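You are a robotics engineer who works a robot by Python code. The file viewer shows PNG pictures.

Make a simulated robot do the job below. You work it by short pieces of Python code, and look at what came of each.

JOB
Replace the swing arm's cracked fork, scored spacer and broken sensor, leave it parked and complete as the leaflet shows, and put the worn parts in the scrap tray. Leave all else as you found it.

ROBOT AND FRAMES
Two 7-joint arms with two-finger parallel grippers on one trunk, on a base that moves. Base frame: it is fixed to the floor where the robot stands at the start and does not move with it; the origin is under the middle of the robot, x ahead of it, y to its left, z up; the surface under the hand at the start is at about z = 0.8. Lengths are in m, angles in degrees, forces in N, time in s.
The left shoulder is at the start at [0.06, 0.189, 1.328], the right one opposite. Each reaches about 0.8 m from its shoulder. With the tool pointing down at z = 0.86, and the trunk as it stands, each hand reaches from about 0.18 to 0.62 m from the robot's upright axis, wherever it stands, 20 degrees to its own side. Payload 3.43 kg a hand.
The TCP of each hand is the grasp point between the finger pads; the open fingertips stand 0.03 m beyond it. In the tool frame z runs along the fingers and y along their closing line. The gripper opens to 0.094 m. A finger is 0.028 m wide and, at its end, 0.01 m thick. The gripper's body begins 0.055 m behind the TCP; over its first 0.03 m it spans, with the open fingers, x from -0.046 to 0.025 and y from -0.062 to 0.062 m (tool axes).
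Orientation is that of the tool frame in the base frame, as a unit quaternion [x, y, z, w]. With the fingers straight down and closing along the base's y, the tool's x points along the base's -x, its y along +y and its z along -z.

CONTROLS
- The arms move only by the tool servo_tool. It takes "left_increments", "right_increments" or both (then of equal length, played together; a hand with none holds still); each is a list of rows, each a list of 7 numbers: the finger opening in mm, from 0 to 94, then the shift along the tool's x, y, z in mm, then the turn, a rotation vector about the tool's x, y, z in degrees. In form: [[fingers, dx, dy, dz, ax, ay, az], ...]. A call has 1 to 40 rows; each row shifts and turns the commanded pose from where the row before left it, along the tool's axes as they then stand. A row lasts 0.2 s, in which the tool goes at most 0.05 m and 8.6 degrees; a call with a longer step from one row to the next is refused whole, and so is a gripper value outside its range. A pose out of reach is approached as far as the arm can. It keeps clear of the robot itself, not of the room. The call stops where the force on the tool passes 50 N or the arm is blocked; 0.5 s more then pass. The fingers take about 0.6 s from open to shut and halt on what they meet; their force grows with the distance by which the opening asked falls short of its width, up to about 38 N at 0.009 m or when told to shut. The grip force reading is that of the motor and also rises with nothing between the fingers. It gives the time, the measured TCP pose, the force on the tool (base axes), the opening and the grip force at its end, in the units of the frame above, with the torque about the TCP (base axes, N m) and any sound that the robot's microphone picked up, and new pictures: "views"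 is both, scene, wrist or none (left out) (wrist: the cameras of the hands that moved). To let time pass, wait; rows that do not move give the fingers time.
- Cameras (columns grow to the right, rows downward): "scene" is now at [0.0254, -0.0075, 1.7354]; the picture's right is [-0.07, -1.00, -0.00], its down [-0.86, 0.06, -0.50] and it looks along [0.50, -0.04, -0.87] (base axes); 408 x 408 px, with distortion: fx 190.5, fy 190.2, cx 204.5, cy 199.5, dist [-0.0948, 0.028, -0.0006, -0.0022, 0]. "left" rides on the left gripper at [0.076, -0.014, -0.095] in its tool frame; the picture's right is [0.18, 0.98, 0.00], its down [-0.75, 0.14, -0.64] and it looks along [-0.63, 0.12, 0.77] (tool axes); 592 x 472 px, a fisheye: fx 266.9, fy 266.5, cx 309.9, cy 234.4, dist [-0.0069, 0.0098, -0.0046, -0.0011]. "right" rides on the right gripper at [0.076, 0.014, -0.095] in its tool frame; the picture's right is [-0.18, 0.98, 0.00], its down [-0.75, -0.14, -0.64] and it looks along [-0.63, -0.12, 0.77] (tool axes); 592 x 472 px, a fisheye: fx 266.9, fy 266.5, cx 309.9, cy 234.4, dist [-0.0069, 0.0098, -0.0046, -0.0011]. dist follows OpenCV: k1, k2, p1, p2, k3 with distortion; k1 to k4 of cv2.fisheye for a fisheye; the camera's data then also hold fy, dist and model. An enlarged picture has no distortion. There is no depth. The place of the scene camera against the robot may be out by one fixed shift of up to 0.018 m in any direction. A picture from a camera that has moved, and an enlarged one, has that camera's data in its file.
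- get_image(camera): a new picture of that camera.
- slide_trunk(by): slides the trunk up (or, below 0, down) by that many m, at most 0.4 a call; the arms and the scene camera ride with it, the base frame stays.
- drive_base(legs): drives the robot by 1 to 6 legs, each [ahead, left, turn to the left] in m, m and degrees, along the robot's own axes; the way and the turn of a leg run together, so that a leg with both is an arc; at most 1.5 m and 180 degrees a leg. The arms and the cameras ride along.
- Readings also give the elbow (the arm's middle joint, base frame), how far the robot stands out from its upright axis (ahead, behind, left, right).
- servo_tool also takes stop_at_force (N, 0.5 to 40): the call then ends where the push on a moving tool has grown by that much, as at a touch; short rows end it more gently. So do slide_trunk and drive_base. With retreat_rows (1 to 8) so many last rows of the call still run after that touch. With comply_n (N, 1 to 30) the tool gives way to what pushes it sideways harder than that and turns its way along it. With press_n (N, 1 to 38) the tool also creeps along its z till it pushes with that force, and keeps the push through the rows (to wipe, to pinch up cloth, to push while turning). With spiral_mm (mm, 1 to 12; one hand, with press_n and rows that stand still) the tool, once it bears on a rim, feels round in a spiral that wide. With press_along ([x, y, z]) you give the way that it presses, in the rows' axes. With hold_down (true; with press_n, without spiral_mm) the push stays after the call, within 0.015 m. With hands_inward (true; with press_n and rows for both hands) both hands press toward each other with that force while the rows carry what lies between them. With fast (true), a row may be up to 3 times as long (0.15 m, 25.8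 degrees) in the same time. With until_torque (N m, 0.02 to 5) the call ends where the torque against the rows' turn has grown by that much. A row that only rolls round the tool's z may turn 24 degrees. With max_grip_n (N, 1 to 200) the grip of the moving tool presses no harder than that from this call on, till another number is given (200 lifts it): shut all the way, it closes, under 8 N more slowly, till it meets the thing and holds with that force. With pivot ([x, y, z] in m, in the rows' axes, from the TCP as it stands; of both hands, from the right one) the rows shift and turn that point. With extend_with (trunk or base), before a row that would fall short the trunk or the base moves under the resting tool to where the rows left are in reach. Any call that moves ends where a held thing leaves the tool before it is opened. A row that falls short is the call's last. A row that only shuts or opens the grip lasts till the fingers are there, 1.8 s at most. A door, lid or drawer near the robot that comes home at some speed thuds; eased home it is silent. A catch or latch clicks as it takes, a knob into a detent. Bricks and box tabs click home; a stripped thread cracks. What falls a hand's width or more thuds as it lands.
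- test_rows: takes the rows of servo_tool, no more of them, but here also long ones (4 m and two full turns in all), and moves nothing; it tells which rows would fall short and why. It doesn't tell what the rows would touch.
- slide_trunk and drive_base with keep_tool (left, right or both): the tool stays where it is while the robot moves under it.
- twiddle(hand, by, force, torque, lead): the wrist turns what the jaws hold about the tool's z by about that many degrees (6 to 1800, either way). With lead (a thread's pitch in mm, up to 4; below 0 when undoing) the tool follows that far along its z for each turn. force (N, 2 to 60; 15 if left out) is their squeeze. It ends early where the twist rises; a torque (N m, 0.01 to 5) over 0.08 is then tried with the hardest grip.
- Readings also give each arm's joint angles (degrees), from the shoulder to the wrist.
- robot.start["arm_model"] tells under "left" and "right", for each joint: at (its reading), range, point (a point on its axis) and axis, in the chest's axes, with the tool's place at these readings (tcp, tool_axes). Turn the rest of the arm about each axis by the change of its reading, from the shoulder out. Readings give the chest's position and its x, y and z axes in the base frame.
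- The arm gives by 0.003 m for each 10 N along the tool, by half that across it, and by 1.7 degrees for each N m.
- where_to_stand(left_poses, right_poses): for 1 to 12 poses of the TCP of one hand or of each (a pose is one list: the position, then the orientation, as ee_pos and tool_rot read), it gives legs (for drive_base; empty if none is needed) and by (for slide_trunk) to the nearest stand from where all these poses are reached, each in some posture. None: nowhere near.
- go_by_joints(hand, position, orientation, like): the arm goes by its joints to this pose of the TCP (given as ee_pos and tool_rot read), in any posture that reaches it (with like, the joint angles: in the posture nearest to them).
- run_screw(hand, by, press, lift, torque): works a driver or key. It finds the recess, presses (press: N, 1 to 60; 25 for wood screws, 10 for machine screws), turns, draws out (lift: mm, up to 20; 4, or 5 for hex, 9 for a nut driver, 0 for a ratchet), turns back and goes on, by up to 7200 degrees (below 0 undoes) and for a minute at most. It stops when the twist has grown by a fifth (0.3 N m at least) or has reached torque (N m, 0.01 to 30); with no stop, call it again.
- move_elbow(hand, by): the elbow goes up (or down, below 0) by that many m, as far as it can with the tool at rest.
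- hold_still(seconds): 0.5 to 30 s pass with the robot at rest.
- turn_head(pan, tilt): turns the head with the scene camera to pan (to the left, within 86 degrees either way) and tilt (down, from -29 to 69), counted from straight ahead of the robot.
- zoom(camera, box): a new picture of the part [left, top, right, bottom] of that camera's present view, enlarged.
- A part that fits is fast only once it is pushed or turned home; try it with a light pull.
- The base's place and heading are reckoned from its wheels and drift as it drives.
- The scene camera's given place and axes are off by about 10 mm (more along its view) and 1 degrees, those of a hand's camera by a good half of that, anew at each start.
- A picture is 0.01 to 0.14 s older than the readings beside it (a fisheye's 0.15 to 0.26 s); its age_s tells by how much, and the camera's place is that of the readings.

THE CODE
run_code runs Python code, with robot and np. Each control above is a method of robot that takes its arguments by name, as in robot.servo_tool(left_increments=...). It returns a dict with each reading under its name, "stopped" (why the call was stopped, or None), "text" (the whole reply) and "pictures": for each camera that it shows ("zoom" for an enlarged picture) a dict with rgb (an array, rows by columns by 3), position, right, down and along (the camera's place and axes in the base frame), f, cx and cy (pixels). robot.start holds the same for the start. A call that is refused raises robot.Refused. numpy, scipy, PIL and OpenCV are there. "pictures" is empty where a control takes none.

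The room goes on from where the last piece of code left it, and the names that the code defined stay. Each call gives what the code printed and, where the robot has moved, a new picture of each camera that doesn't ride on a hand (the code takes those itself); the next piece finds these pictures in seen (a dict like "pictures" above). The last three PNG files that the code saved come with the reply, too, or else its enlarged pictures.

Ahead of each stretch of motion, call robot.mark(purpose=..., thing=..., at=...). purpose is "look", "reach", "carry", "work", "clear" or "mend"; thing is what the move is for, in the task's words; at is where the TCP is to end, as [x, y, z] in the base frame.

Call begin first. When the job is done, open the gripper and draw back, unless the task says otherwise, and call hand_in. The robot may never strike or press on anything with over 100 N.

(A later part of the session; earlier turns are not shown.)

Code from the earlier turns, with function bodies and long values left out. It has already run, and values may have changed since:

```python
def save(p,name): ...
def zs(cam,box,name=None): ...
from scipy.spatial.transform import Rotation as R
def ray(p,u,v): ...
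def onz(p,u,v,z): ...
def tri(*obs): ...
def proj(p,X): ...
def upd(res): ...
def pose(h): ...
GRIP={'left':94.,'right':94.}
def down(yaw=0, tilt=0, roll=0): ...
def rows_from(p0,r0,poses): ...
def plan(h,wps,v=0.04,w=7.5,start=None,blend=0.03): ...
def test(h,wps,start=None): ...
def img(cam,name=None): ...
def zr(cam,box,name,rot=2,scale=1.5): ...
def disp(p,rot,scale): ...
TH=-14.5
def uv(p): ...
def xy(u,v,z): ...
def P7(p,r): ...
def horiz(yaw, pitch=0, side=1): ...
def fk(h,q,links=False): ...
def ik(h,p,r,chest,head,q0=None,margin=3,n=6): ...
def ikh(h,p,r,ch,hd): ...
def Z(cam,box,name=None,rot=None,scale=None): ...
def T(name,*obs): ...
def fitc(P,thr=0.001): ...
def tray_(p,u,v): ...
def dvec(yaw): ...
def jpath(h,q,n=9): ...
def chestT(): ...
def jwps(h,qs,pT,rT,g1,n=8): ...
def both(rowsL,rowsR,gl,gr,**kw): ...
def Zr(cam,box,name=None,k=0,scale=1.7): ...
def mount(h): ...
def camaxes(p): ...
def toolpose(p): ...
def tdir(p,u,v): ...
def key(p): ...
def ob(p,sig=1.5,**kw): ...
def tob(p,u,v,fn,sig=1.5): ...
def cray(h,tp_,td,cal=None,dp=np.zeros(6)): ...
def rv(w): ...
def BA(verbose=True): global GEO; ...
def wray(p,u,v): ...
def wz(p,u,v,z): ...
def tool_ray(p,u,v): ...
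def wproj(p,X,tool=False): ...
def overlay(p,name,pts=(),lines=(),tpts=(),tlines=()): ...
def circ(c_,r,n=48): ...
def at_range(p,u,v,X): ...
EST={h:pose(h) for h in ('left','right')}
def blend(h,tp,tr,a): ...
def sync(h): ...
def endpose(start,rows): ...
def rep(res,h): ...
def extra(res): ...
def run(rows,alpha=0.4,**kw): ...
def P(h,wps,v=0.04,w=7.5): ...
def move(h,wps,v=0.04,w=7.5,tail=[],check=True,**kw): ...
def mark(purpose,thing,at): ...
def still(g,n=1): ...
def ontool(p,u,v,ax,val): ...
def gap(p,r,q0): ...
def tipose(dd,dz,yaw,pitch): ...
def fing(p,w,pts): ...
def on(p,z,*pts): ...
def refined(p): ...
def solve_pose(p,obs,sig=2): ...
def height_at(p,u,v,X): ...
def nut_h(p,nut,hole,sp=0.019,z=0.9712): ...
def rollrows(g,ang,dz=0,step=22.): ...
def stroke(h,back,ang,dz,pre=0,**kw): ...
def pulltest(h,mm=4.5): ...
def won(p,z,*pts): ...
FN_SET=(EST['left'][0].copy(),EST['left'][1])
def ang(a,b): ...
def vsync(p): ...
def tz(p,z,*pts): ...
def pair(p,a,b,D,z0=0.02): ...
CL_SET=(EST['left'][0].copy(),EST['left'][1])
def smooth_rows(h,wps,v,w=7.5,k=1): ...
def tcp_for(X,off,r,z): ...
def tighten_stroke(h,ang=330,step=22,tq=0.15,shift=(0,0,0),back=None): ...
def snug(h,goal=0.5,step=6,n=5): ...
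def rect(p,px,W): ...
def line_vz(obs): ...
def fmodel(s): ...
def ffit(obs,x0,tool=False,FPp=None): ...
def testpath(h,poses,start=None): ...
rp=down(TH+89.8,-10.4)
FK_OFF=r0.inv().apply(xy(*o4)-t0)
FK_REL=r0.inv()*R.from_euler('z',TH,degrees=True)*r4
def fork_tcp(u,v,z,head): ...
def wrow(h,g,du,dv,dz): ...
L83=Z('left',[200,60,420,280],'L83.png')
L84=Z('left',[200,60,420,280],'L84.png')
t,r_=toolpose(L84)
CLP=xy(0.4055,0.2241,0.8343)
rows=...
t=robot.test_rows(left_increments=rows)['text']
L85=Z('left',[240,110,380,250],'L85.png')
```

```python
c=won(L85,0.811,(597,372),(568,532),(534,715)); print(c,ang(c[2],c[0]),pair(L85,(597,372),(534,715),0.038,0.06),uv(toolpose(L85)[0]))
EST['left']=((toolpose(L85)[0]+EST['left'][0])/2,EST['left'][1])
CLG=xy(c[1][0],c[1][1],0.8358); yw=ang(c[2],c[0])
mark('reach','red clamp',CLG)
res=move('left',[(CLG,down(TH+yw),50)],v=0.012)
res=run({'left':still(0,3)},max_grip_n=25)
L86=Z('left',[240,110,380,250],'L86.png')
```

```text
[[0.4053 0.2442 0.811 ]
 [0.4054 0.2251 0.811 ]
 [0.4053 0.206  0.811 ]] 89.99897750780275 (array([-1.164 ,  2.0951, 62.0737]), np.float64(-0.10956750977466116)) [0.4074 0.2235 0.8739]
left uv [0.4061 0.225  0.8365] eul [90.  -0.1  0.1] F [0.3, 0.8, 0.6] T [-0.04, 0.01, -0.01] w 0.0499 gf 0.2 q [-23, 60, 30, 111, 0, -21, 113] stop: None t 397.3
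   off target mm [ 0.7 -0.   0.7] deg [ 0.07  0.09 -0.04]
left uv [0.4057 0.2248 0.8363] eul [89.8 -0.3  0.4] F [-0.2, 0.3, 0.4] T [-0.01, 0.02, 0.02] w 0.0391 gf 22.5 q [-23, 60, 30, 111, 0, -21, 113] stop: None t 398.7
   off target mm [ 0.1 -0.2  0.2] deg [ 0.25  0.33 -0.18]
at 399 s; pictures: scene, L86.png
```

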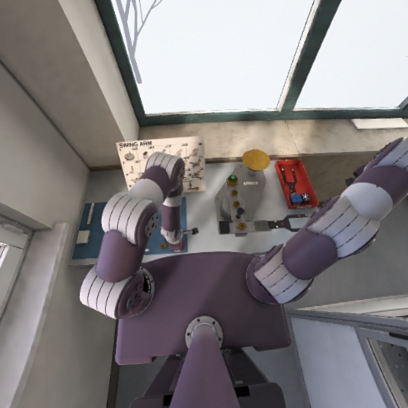

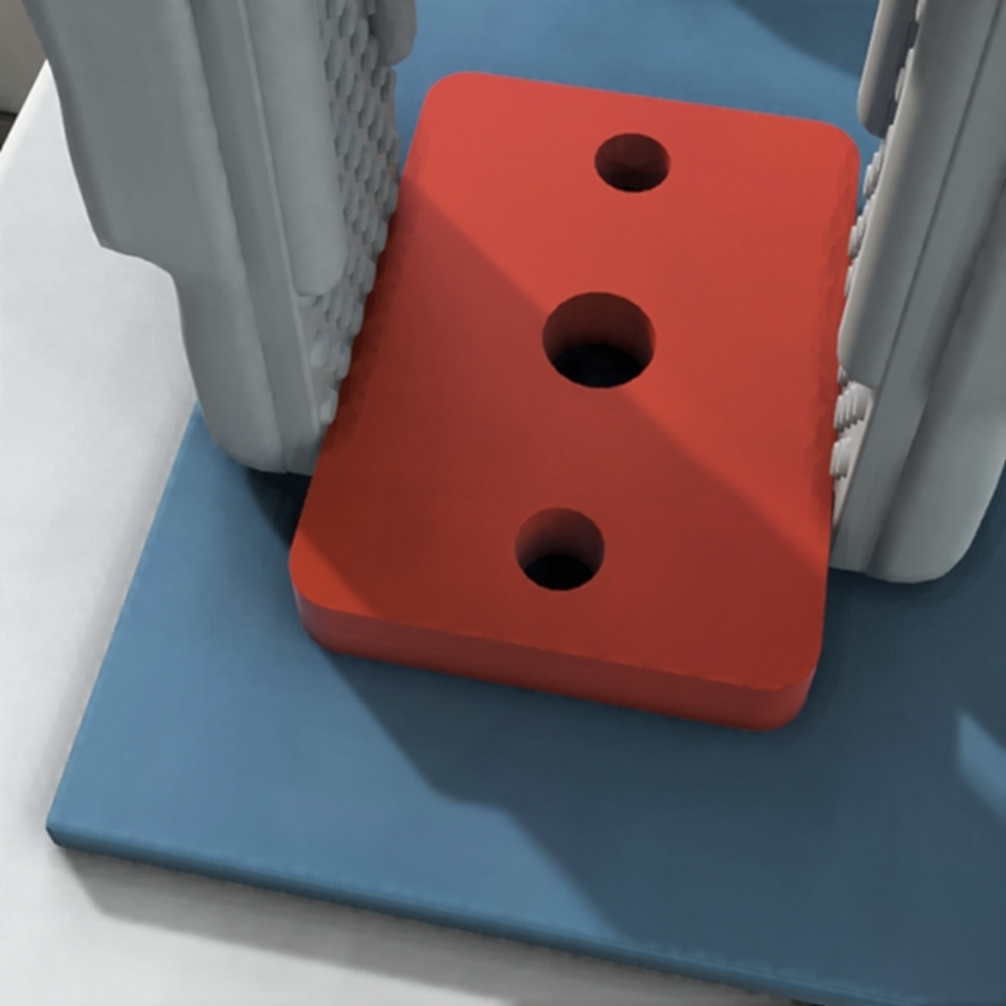

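```python
CO,ca=pair(L86,(632,162),(560,548),0.038,0.025); print(CO,ca)
rc=down(TH+89.8+ca); CT=tcp_for(xy(0.4206,-0.1436,0),CO,rc,0.996); print(uv(CT))
rows=smooth_rows('left',[(xy(0.4057,0.222,0.89),rc,0,0.025),(xy(0.41,0.13,1.03),rc,0),(xy(0.418,0.0,1.045),rc,0),(xy(0.4206,-0.115,1.045),rc,0),(CT+[0,0,0.022],rc,0,0.02)],0.04)+still(0,2)
t=robot.test_rows(left_increments=rows)['text']; print(len(rows),t); assert t.startswith('every')
mark('carry','red clamp',CT)
res=run({'left':rows})
L87=Z('left',[200,20,420,240],'L87.png')
L88=Z('left',[240,110,380,250],'L88.png')
```

```text
[ 0.4579  0.1065 22.9679] -0.05889129667417159
[ 0.4207 -0.1431  0.996 ]
20 every row is in reach
left uv [ 0.4206 -0.1435  1.0176] eul [89.6 -0.1 -0.2] F [-0.5, 0.2, 0.0] T [-0.01, 0.01, -0.01] w 0.0391 gf 21.8 q [-64, 61, -1, 74, 0, 45, 154] stop: None t 403.0
   off target mm [-0.1 -0.3 -0.4] deg [ 0.11 -0.23 -0.1 ]
at 403 s; pictures: scene, L87.png, L88.png
```

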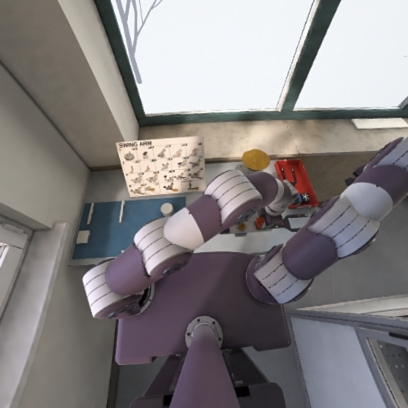

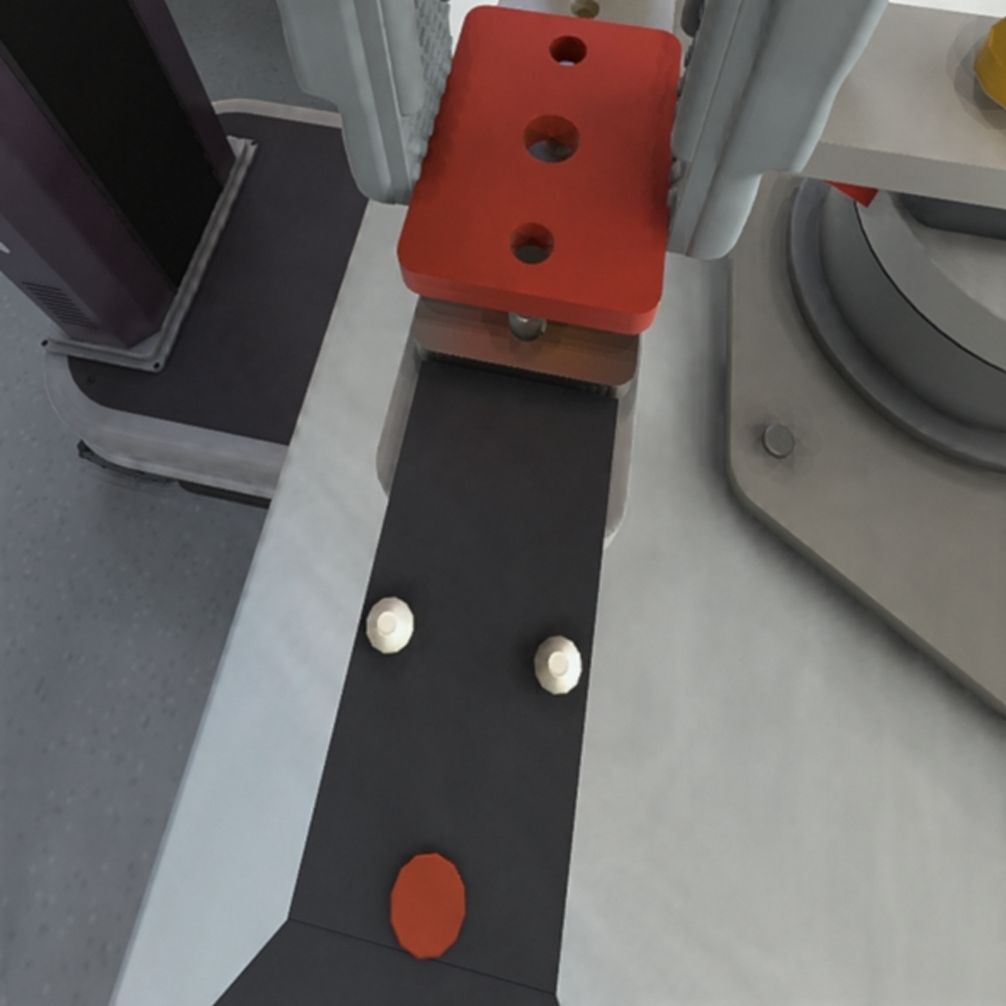

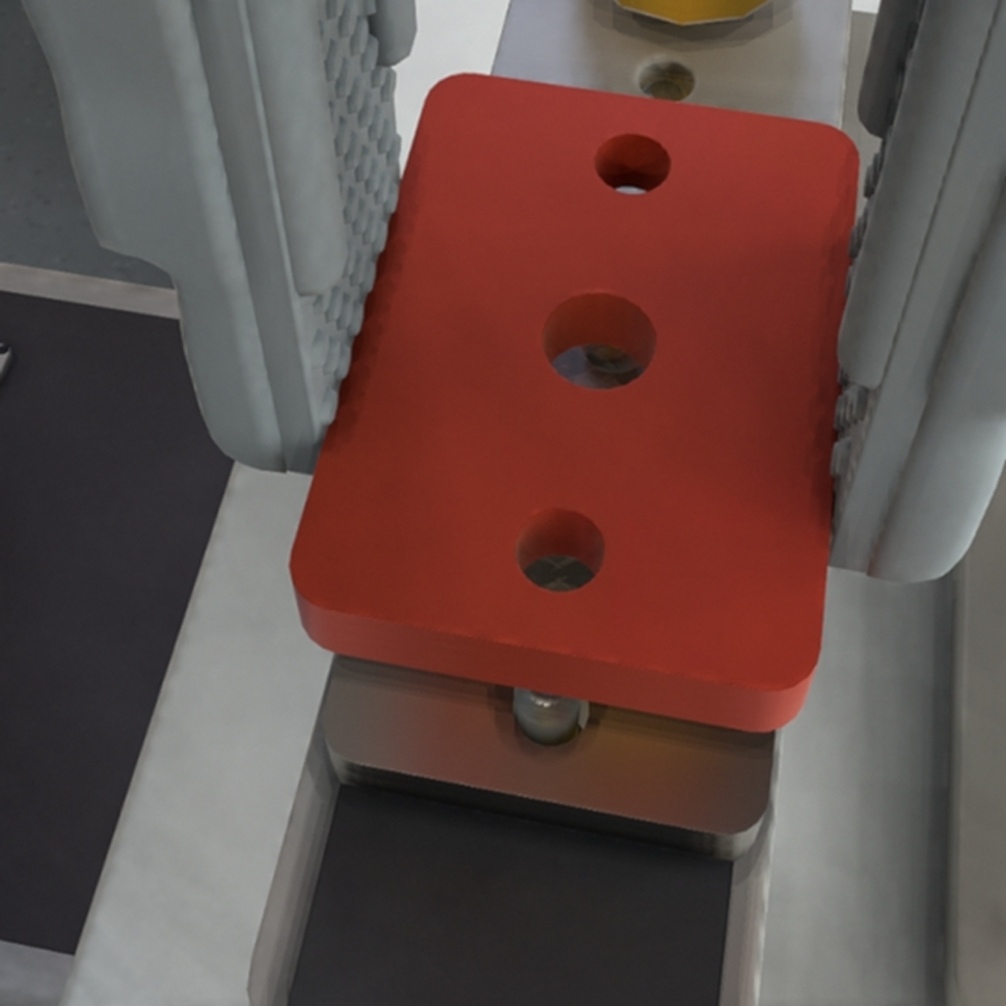

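```python
t,r_=toolpose(L88)
cz=uv(t)[2]-0.024
print('clamp holes',won(L88,cz,(633,163),(600,340),(561,549)))
print('pin base',won(L88,0.9628,(546,717)),'root hole',won(L88,0.9628,(551,716)),'bar hole',won(L88,0.952,(666,80)))
g=won(L87,0.9606,(387,624),(558,663)); print('guide',g,g.mean(0),won(L87,0.957,(428,905)),'bolt',won(L87,0.8145,(778,440)))
print(uv(t),uv(EST['left'][0]))
```

```text
clamp holes [[ 0.4207 -0.1237  0.9939]
 [ 0.4205 -0.1429  0.9939]
 [ 0.4204 -0.162   0.9939]]
pin base [[ 0.42   -0.1633  0.9628]] root hole [[ 0.4205 -0.1631  0.9628]] bar hole [[ 0.4207 -0.0763  0.952 ]]
guide [[ 0.4074 -0.2103  0.9606]
 [ 0.4331 -0.2102  0.9606]] [ 0.4202 -0.2103  0.9606] [[ 0.4203 -0.2381  0.957 ]] bolt [[ 0.5004 -0.1289  0.8145]]
[ 0.4205 -0.143   1.0179] [ 0.4207 -0.1433  1.0178]
at 403 s; pictures: none, as the robot has not moved
```

```python
rows=[wrow('left',0,-0.2,-0.6,-2)]+[wrow('left',0,0,0,-2)]*11+still(0,1)
res=run({'left':rows},stop_at_force=5)
L89=Z('left',[240,110,380,250],'L89.png')
```

```text
left uv [ 0.4197 -0.1441  0.9948] eul [89.6 -0.  -0.2] F [0.2, 0.9, 0.1] T [0.06, 0.03, -0.01] w 0.0391 gf 22.3 q [-64, 64, 0, 73, 0, 44, 154] stop: stopped in row 13 (left hand): the force on the tool changed by as much as was asked; the commanded pose now lies on the row's line, as far along as the tool got t 406.2
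   off target mm [-0.7 -0.2  1. ] deg [-0.02 -0.07 -0.06]
   > stopped in row 13 (left hand): the force on the tool changed by as much as was asked; the commanded pose now lies on the row's line, as far along as the tool got
at 406 s; pictures: scene, L89.png
```

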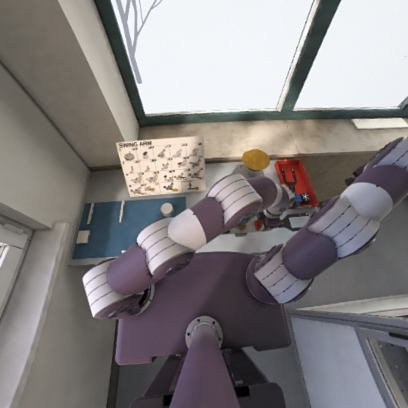

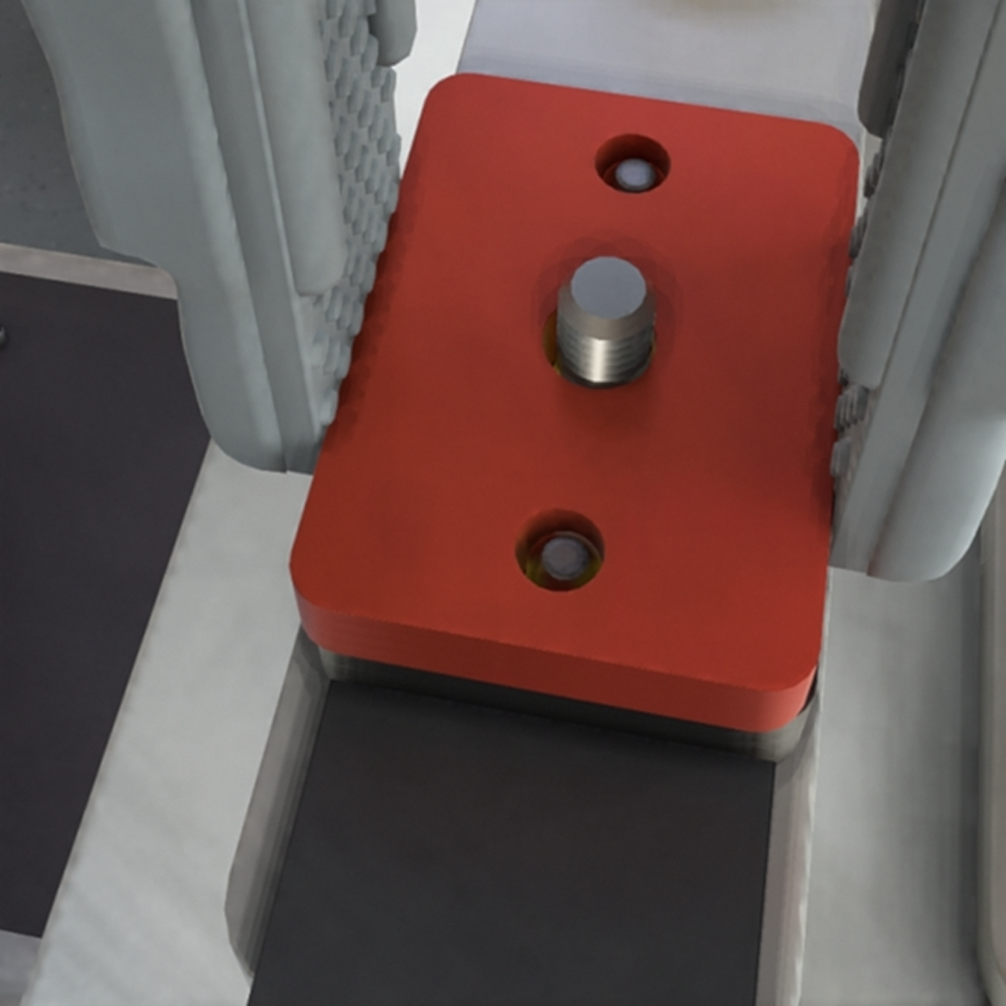

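```python
print('stud',won(L89,0.978,(608,286)),won(L89,0.971,(600,340)),won(L89,0.968,(633,173),(565,552)),uv(toolpose(L89)[0]))
FNP=FN_SET[0]; print(uv(FNP))
GRIP['left']=50
rows=still(50,2)+smooth_rows('left',[(xy(0.42,-0.143,1.035),rc,50,0.02),(xy(0.417,-0.09,1.048),down(TH+90),48),(xy(0.41,0.10,1.04),down(TH+90),46),(xy(0.4055,0.27,0.94),down(TH+90),44),(xy(0.4055,0.298,0.875),down(TH+90),44,0.03)],0.042)+still(44,2)
t=robot.test_rows(left_increments=rows)['text']; print(len(rows),t); assert t.startswith('every')
mark('reach','fork nut',FNP)
res=run({'left':rows},max_grip_n=200)
L90=Z('left',[240,110,380,250],'L90.png')
S81=Z('scene',[225,195,285,255],'S81.png')
```

```text
stud [[ 0.42   -0.1431  0.978 ]] [[ 0.4198 -0.1438  0.971 ]] [[ 0.4199 -0.1235  0.968 ]
 [ 0.4198 -0.1617  0.968 ]] [ 0.4197 -0.1438  0.9947]
[0.4052 0.2987 0.8374]
22 every row is in reach
left uv [0.4058 0.2991 0.8773] eul [90.  -0.2 -0.1] F [0.1, -0.4, 0.1] T [0.04, 0.02, 0.0] w 0.0443 gf 0.0 q [-5, 19, 76, 90, 0, -6, 95] stop: None t 411.1
   off target mm [0.3 1.1 2.3] deg [ 0.18 -0.14 -0.04]
at 411 s; pictures: scene, L90.png, S81.png
```

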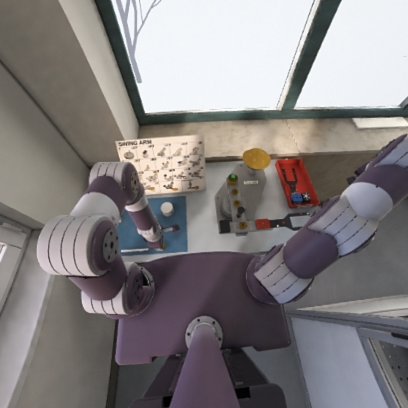

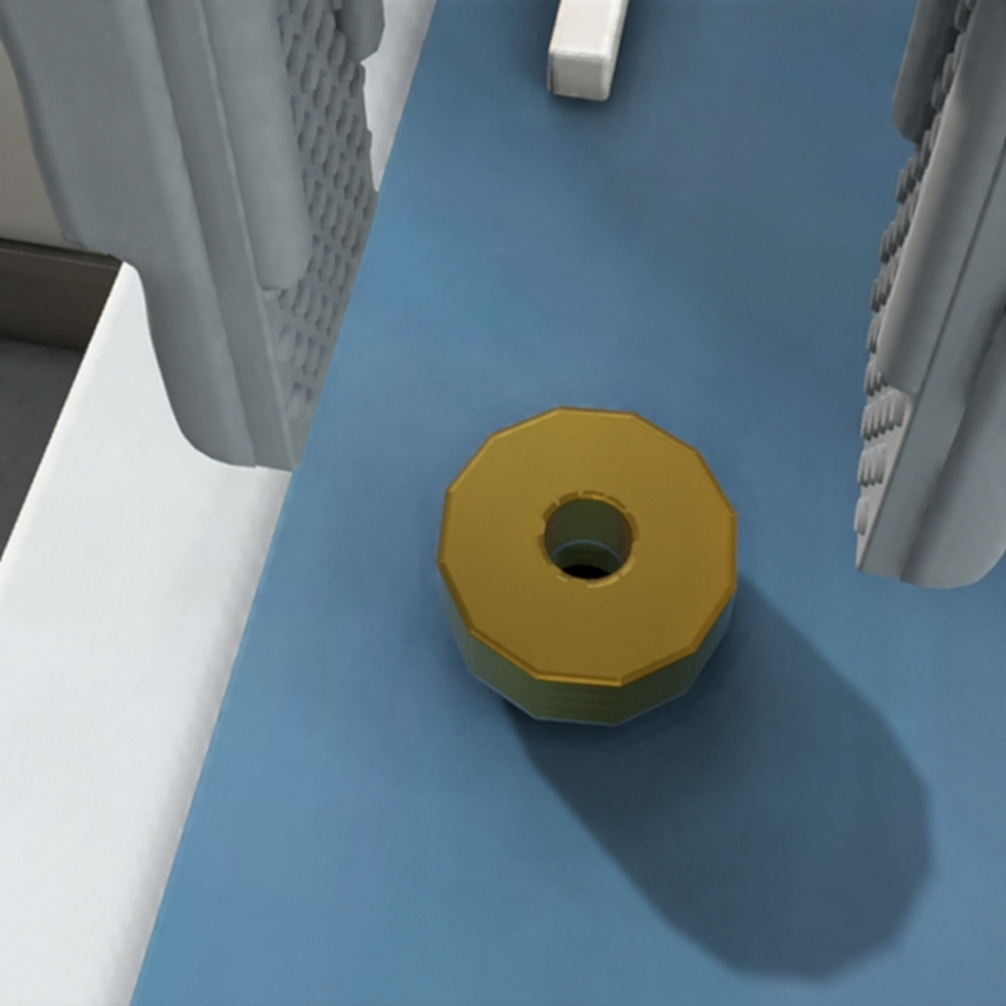

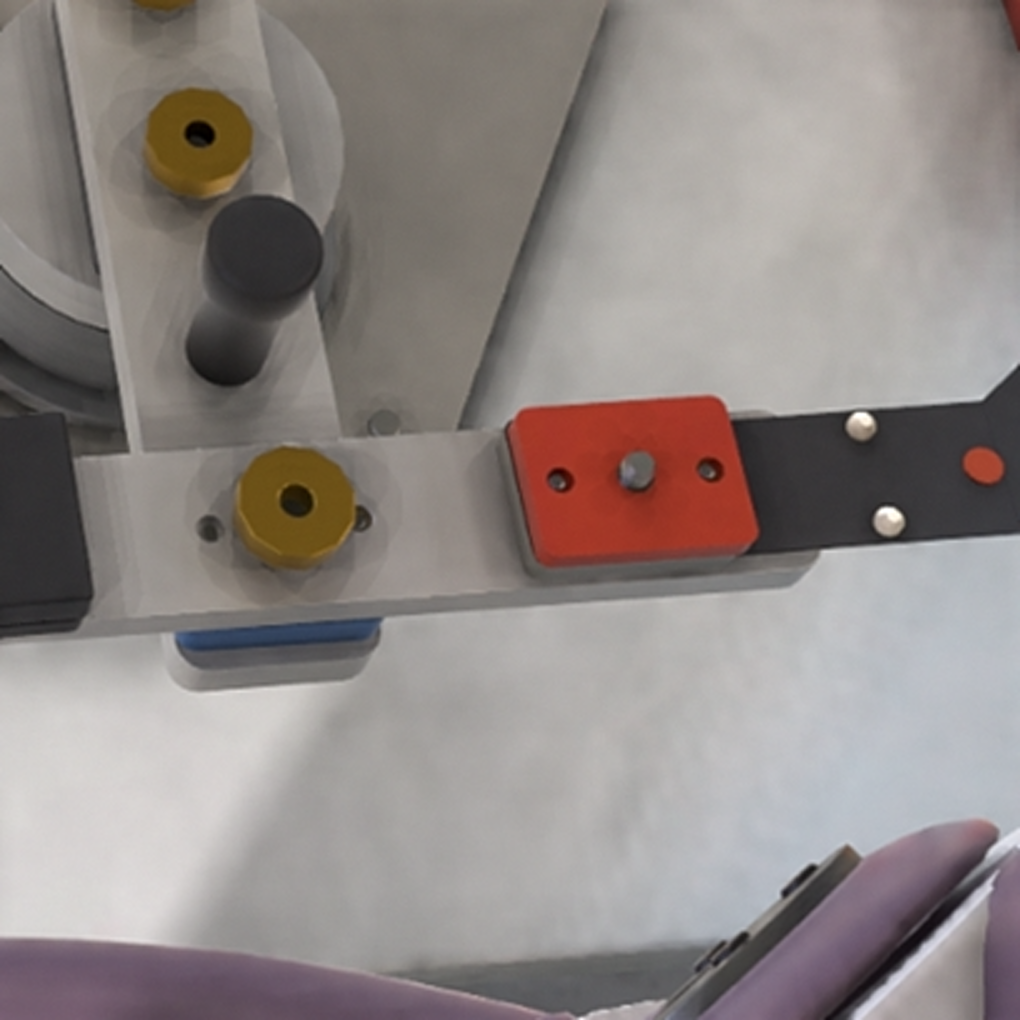

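```python
vs=won(L90,0.8172,(560,406),(633,413),(697,448),(736,512),(736,588),(697,653),(622,685),(537,678),(468,631),(438,565),(446,490),(492,434))
c=vs.mean(0); an=np.array([ang(c,x) for x in vs]); ph=np.degrees(np.angle(np.exp(1j*np.radians(an*12)).mean()))/12
print(c,np.linalg.norm(vs-c,axis=1).mean(),ph,won(L90,0.818,(588,539)),uv(toolpose(L90)[0]))
yw=90+((ph+15+15)%30-15); print('yaw',yw)
EST['left']=((toolpose(L90)[0]+EST['left'][0])/2,EST['left'][1])
NG=xy(c[0],c[1],0.8374)
mark('reach','fork nut',NG)
res=move('left',[(NG,down(TH+yw),40)],v=0.012)
res=run({'left':still(0,3)})
L91=Z('left',[240,110,380,250],'L91.png')
```

```text
[0.4063 0.2984 0.8172] 0.015177375271638094 -9.02228971615059 [[0.4064 0.2979 0.818 ]] [0.4061 0.2985 0.877 ]
yaw 95.9777102838494
left uv [0.4064 0.2977 0.8355] eul [95.7  0.1 -0.2] F [0.2, -0.5, -0.4] T [0.01, 0.01, 0.02] w 0.0403 gf 0.0 q [-5, 29, 78, 81, -1, -9, 102] stop: None t 412.7
   off target mm [ 0.1 -0.6 -1.9] deg [-0.04 -0.25 -0.24]
left uv [0.4063 0.2982 0.8353] eul [95.7  0.1 -0.1] F [0.1, -0.9, -0.3] T [0.02, 0.0, 0.02] w 0.0289 gf 38.4 q [-5, 29, 78, 81, -1, -8, 101] stop: None t 413.7
   off target mm [-0.1  0.1 -1.3] deg [-0.05  0.01 -0.14]
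at 414 s; pictures: scene, L91.png
```

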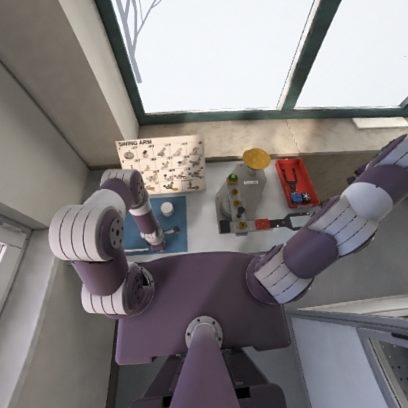

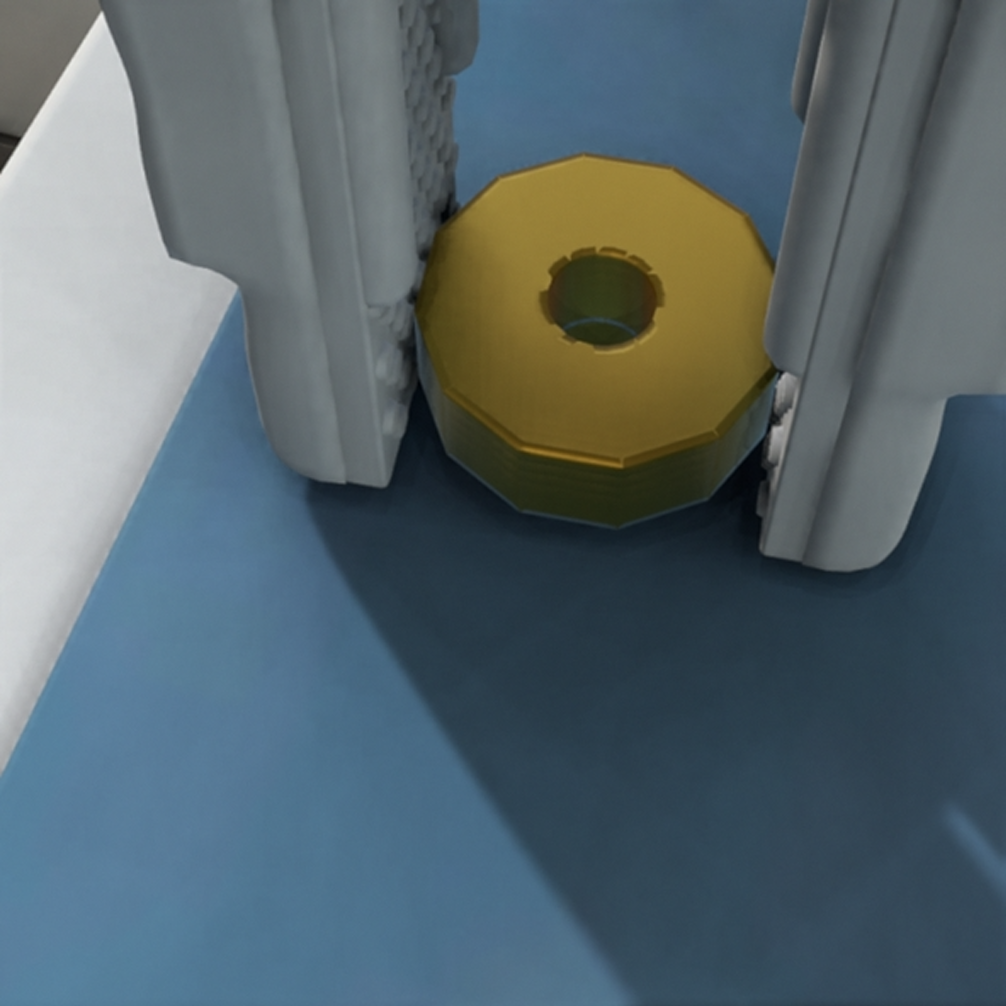

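```python
NO=tz(L91,0.0173,(602,299))[0]; print(NO)
rn=down(TH+102); NT=tcp_for(xy(0.4201,-0.1436,0),NO,rn,1.0085); print(uv(NT))
rows=smooth_rows('left',[(xy(0.4063,0.293,0.89),down(TH+96),0,0.025),(xy(0.41,0.15,1.03),down(TH+97),0),(xy(0.418,0.0,1.045),down(TH+99),0),(xy(0.4201,-0.115,1.045),rn,0),(NT+[0,0,0.009],rn,0,0.02)],0.04)+still(0,2)
t=robot.test_rows(left_increments=rows)['text']; print(len(rows),t); assert t.startswith('every')
mark('carry','fork nut',NT)
res=run({'left':rows})
L92=Z('left',[200,20,420,240],'L92.png')
L93=Z('left',[240,110,380,250],'L93.png')
```

```text
[ 0.2861  0.1036 17.3   ]
[ 0.4201 -0.1433  1.0085]
21 every row is in reach
left uv [ 0.4219 -0.142   1.0173] eul [102.1  -0.1   0.2] F [0.5, 0.8, -1.3] T [0.01, -0.03, 0.01] w 0.0289 gf 37.9 q [-63, 60, 4, 71, 0, 45, 165] stop: None t 418.6
   off target mm [ 1.7  1.3 -0.2] deg [0.02 0.26 0.07]
at 419 s; pictures: scene, L92.png, L93.png
```

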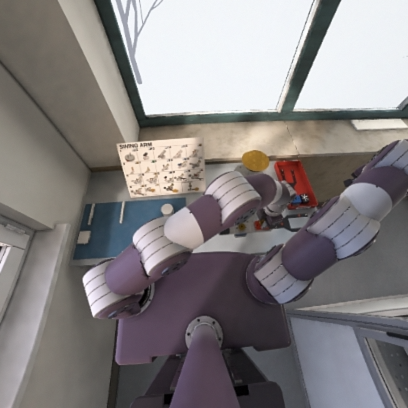

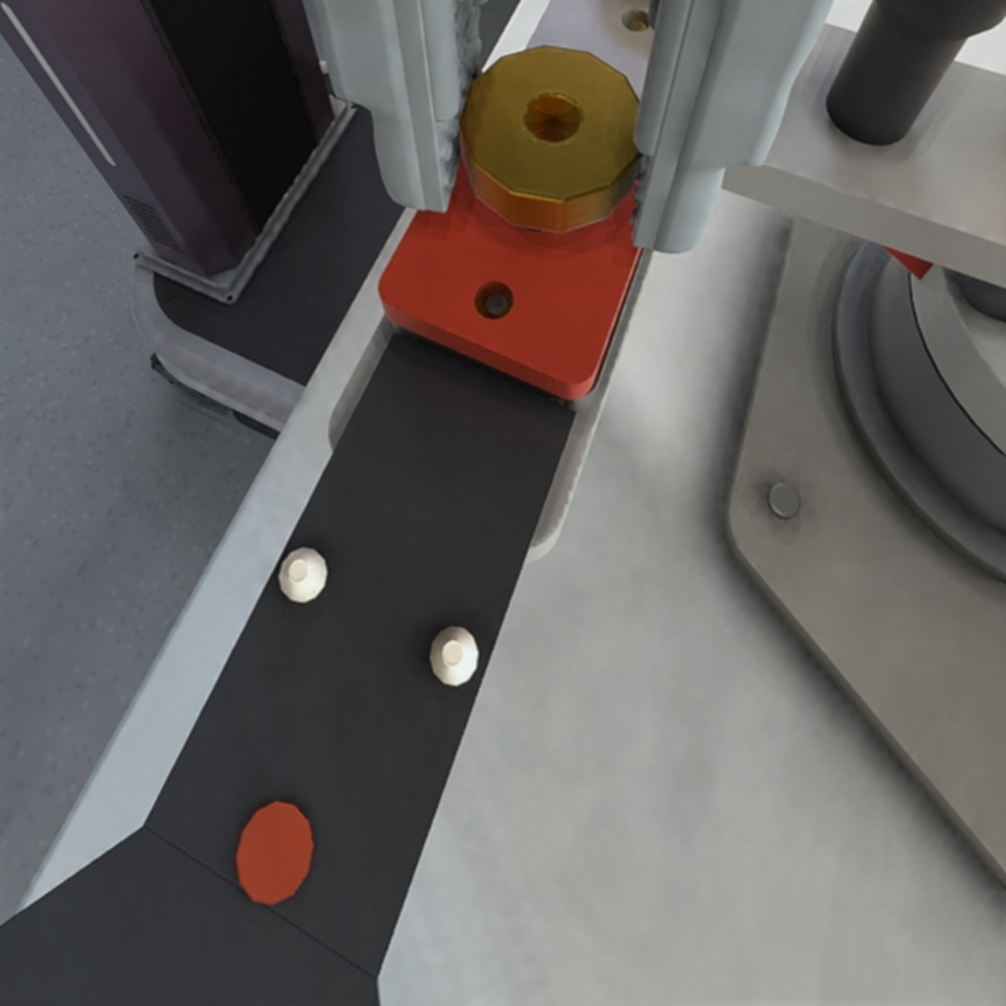

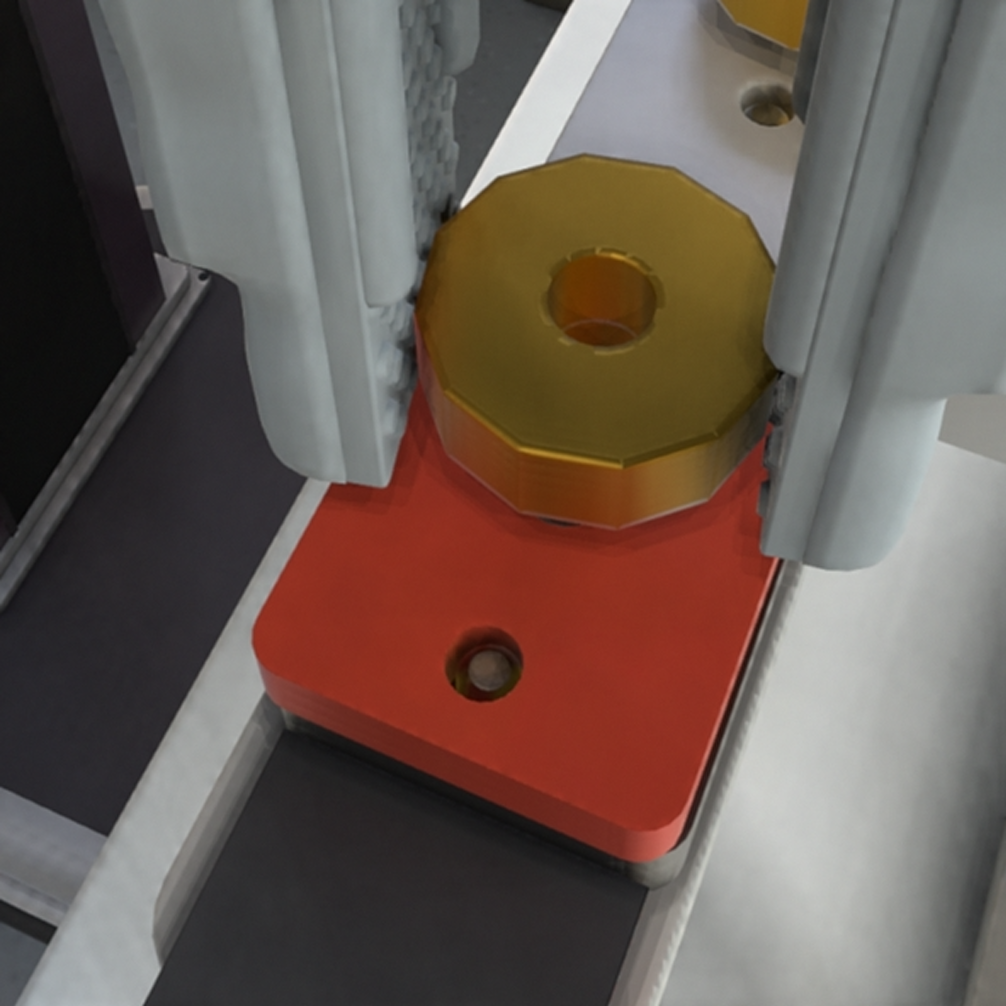

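```python
t,r_=toolpose(L93); print('nut',uv(t+r_.apply(NO/1000)),'tcp',uv(t),uv(EST['left'][0]))
print('clamp hole',won(L93,0.971,(484,664)),'L89',won(L89,0.971,(560,549)),'pin',won(L93,0.968,(488,668)),'bar hole',won(L93,0.952,(767,104)))
g=won(L92,0.9606,(299,571),(453,653)); print('guide',g.mean(0),won(L92,0.957,(275,852)),'bolt',won(L92,0.8145,(784,499)))
```

```text
nut [ 0.4214 -0.1422  0.9996] tcp [ 0.4215 -0.142   1.0169] [ 0.4208 -0.1428  1.0174]
clamp hole [[ 0.4196 -0.163   0.971 ]] L89 [[ 0.4196 -0.163   0.971 ]] pin [[ 0.4196 -0.1621  0.968 ]] bar hole [[ 0.42   -0.0766  0.952 ]]
guide [ 0.4204 -0.2099  0.9606] [[ 0.4205 -0.2384  0.957 ]] bolt [[ 0.5    -0.1281  0.8145]]
at 419 s; pictures: none, as the robot has not moved
```

```python
STF=np.array([0.4199,-0.1434])
res=run({'left':[wrow('left',0,-0.9,-0.7,-2),wrow('left',0,0,0,-2.2)]+still(0,2)})
L94=Z('left',[240,110,380,250]); t,r_=toolpose(L94); e=(STF-uv(t+r_.apply([NO[0]/1000,NO[1]/1000,0.032]))[:2])*1000; print('err mm',e,uv(t))
```

```text
left uv [ 0.4207 -0.1437  1.0116] eul [102.1  -0.1   0.2] F [0.3, -0.6, -0.4] T [-0.01, 0.03, 0.01] w 0.0289 gf 38.1 q [-63, 61, 4, 70, 0, 45, 165] stop: None t 419.5
   off target mm [ 0.8 -0.3 -1.6] deg [0.01 0.15 0.04]
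err mm [-1.767  0.381] [ 0.4218 -0.1435  1.012 ]
at 420 s; pictures: scene, 513_zoom.png
```

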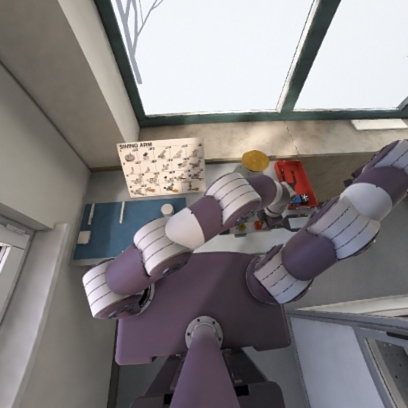

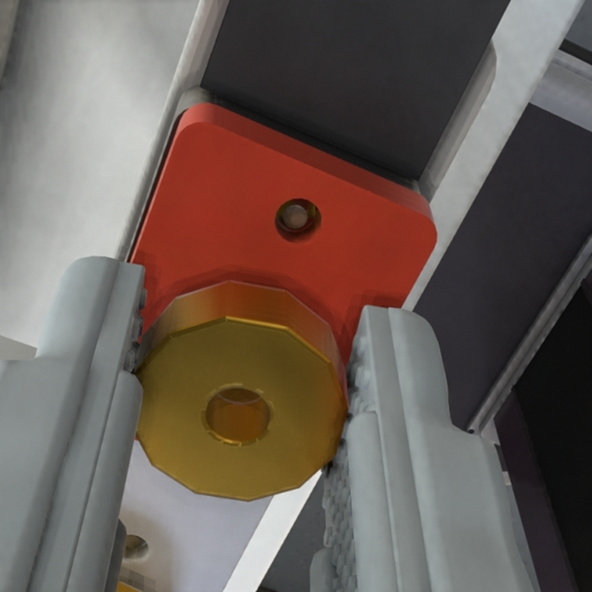

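```python
h_=won(L94,0.971,(498.5,632.8))[0]; e2=e+(h_[:2]-np.array([0.4196,-0.163]))*1000; print(h_,e2)
mark('work','fork nut',NT)
k=0.7 if np.linalg.norm(e2)>0.6 else 0
rows=[wrow('left',0,k*e2[0],k*e2[1],-0.8)]+[wrow('left',0,0,0,-1.2)]*6+still(0,1)
res=run({'left':rows},stop_at_force=4)
L95=Z('left',[240,110,380,250],'L95.png')
```

```text
[ 0.4208 -0.1635  0.971 ] [-0.5301 -0.1083]
left uv [ 0.4211 -0.1442  1.0088] eul [102.1  -0.2   0.3] F [-0.5, 0.8, -1.1] T [0.02, 0.01, 0.0] w 0.0289 gf 37.8 q [-63, 61, 4, 70, 0, 45, 165] stop: stopped in row 5 (left hand): the force on the tool changed by as much as was asked; the commanded pose now lies on the row's line, as far along as the tool got t 421.1
   off target mm [ 0.9 -0.6  4.2] deg [0.07 0.19 0.02]
   > stopped in row 5 (left hand): the force on the tool changed by as much as was asked; the commanded pose now lies on the row's line, as far along as the tool got
at 421 s; pictures: scene, L95.png
```

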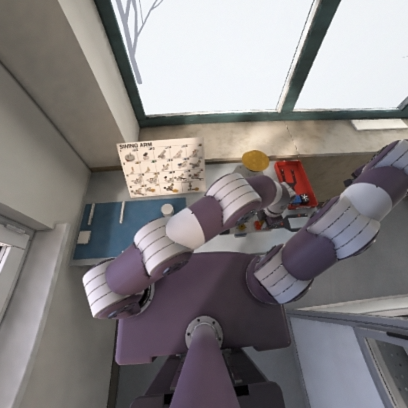

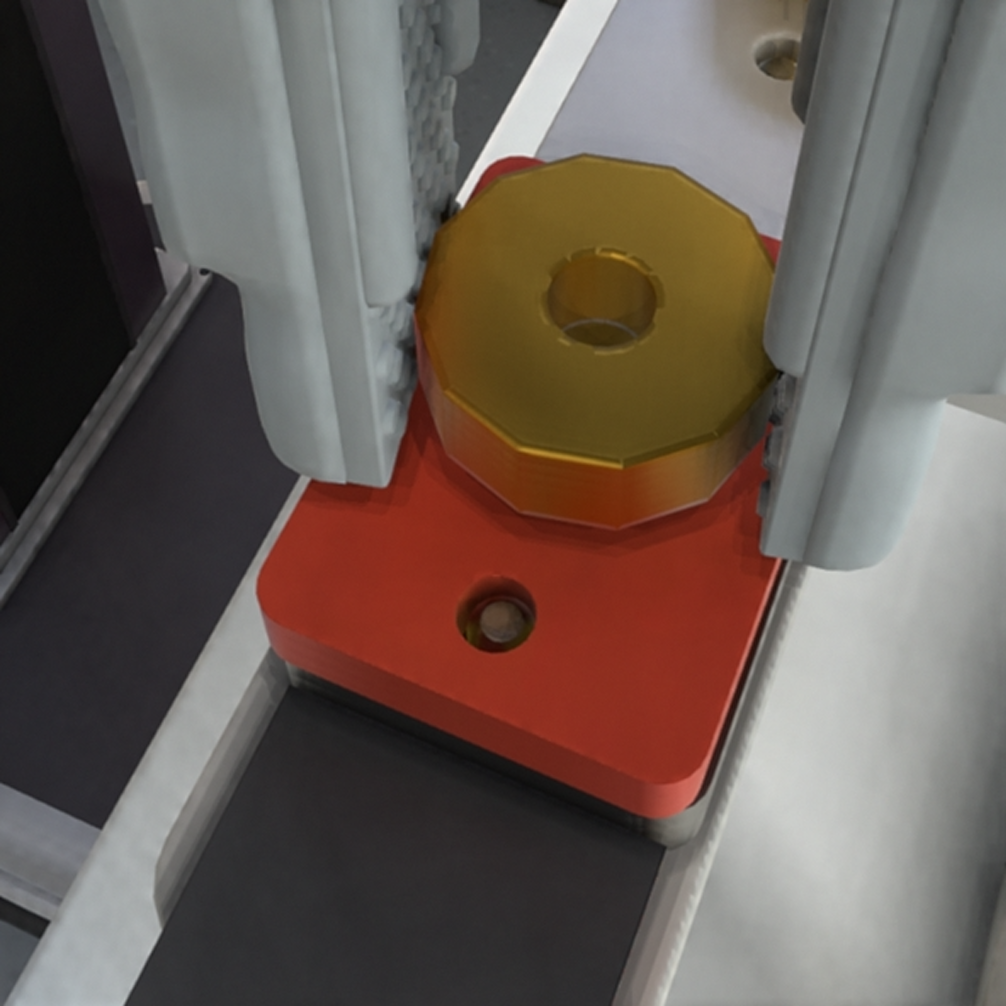

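```python
res=run({'left':rollrows(0,325)},press_n=4,until_torque=0.35)
if not res['stopped']:
    ok,res=pulltest('left'); print('came off' if ok else 'holds')
L96=Z('left',[240,110,380,250],'L96.png')
```

```text
left uv [ 0.4198 -0.1446  1.0068] eul [136.9  -0.2  -0.3] F [-0.3, 0.5, 3.4] T [-0.04, 0.0, 0.04] w 0.0289 gf 38.3 q [-64, 60, 8, 67, 0, 46, -159] stop: None t 424.7
   off target mm [-1.3 -0.4 -2. ] deg [ 0.25 -0.44 -0.21]
left uv [ 0.4199 -0.1447  1.0068] eul [136.9  -0.3  -0.2] F [-0.6, 1.8, 0.2] T [-0.01, 0.02, -0.03] w 0.0289 gf 38.2 q [-64, 60, 8, 66, 0, 46, -160] stop: stopped in row 4 (left hand): the force on the tool changed by as much as was asked; the commanded pose now lies on the row's line, as far along as the tool got t 426.0
   off target mm [ 0.1 -0.  -4.5] deg [0.03 0.11 0.  ]
   > stopped in row 4 (left hand): the force on the tool changed by as much as was asked; the commanded pose now lies on the row's line, as far along as the tool got
holds
at 426 s; pictures: scene, L96.png
```

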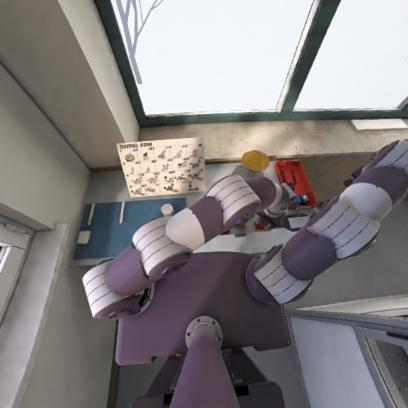

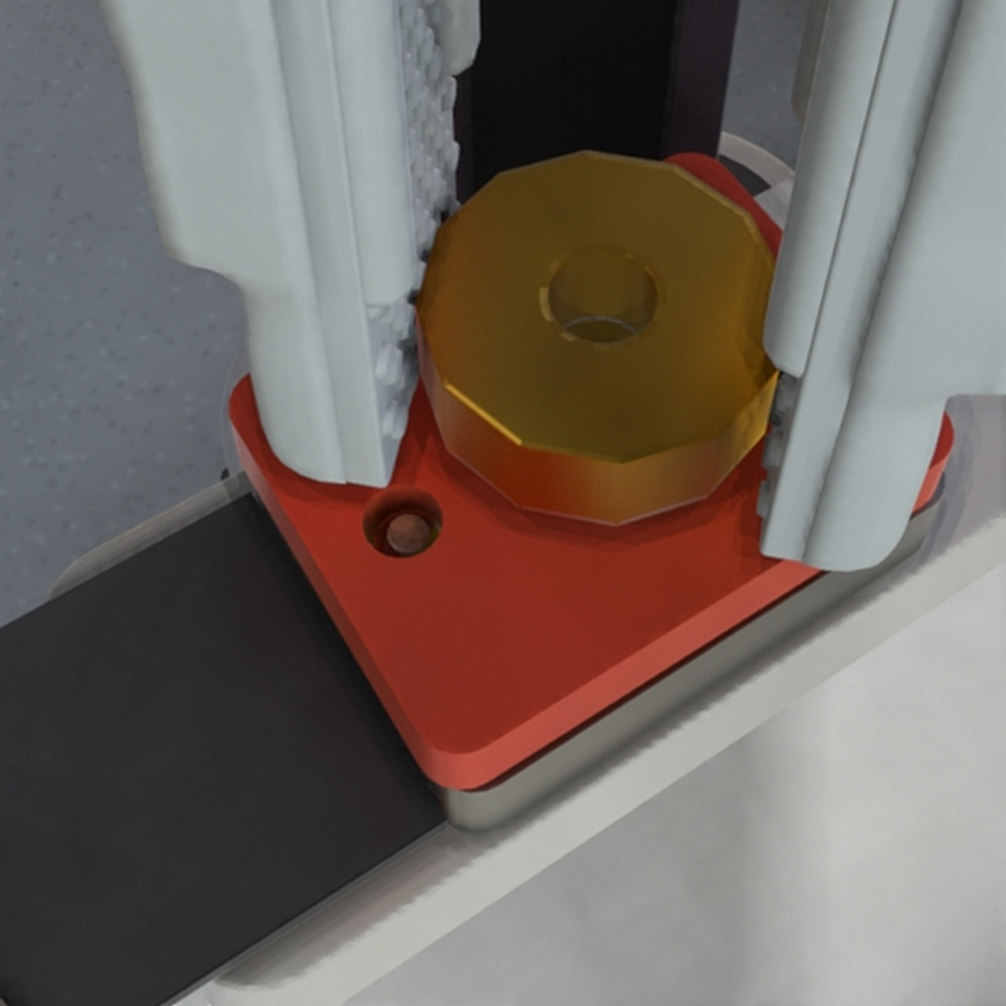

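```python
t=robot.test_rows(left_increments=rollrows(37,-330))['text']; print(t)
bk=330 if t.startswith('every') else 300
tot=325
for i in range(3):
    res=tighten_stroke('left',ang=330 if bk==330 else 320,back=bk if i==0 else None,shift=(0,0,0.002) if i==0 else (0,0,0))
    if res['stopped']: break
    tot+=330
print(tot)
L97=Z('left',[240,110,380,250],'L97.png')
```

```text
every row is in reach
left uv [ 0.4198 -0.1432  1.008 ] eul [106.9  -0.2  -0.2] F [0.1, -0.2, -0.4] T [0.04, 0.04, 0.08] w 0.0277 gf 37.6 q [-64, 58, 12, 65, 0, 46, 170] stop: None t 430.2
   off target mm [-0.1  1.4 -0.8] deg [-0.16 -0.14  0.07]
left uv [ 0.4207 -0.1448  1.0072] eul [136.9  -0.1  -0.1] F [0.7, 1.9, -0.3] T [-0.08, -0.03, 0.05] w 0.0267 gf 38.2 q [-64, 57, 14, 63, 0, 46, -160] stop: None t 433.8
   off target mm [ 0.8 -0.7 -0.1] deg [-0.19  0.   -0.03]
left uv [ 0.4206 -0.1441  1.0076] eul [106.8  -0.6   0.1] F [2.5, 1.0, 0.1] T [-0.02, -0.02, 0.0] w 0.0286 gf 38.1 q [-64, 57, 15, 62, 0, 47, 170] stop: None t 438.3
   off target mm [0.4 0.3 0.3] deg [ 0.3   0.26 -0.11]
left uv [ 0.4189 -0.1436  1.0065] eul [136.7  -0.2   0.1] F [-0.3, 0.7, -1.0] T [-0.03, 0.0, 0.01] w 0.0286 gf 37.7 q [-64, 57, 15, 62, 0, 46, -160] stop: None t 441.9
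   off target mm [-1.4  0.7  0.2] deg [-0.29  0.15 -0.13]
left uv [ 0.4188 -0.1434  1.0065] eul [107.1  -0.4  -0.3] F [1.1, 1.2, 0.0] T [-0.01, -0.06, 0.02] w 0.0287 gf 38.0 q [-64, 57, 16, 62, 0, 46, 171] stop: None t 446.5
   off target mm [-0.9  0.6  0.1] deg [ 0.23 -0.26  0.31]
left uv [ 0.4204 -0.144   1.0044] eul [136.5  -0.2  -0.1] F [-2.5, 1.7, 0.6] T [-0.03, 0.03, 0.04] w 0.0287 gf 38.1 q [-64, 56, 17, 60, 0, 46, -160] stop: None t 450.1
   off target mm [ 1.  -0.3 -0.9] deg [-0.07  0.02 -0.4 ]
1315
at 450 s; pictures: scene, L97.png
```

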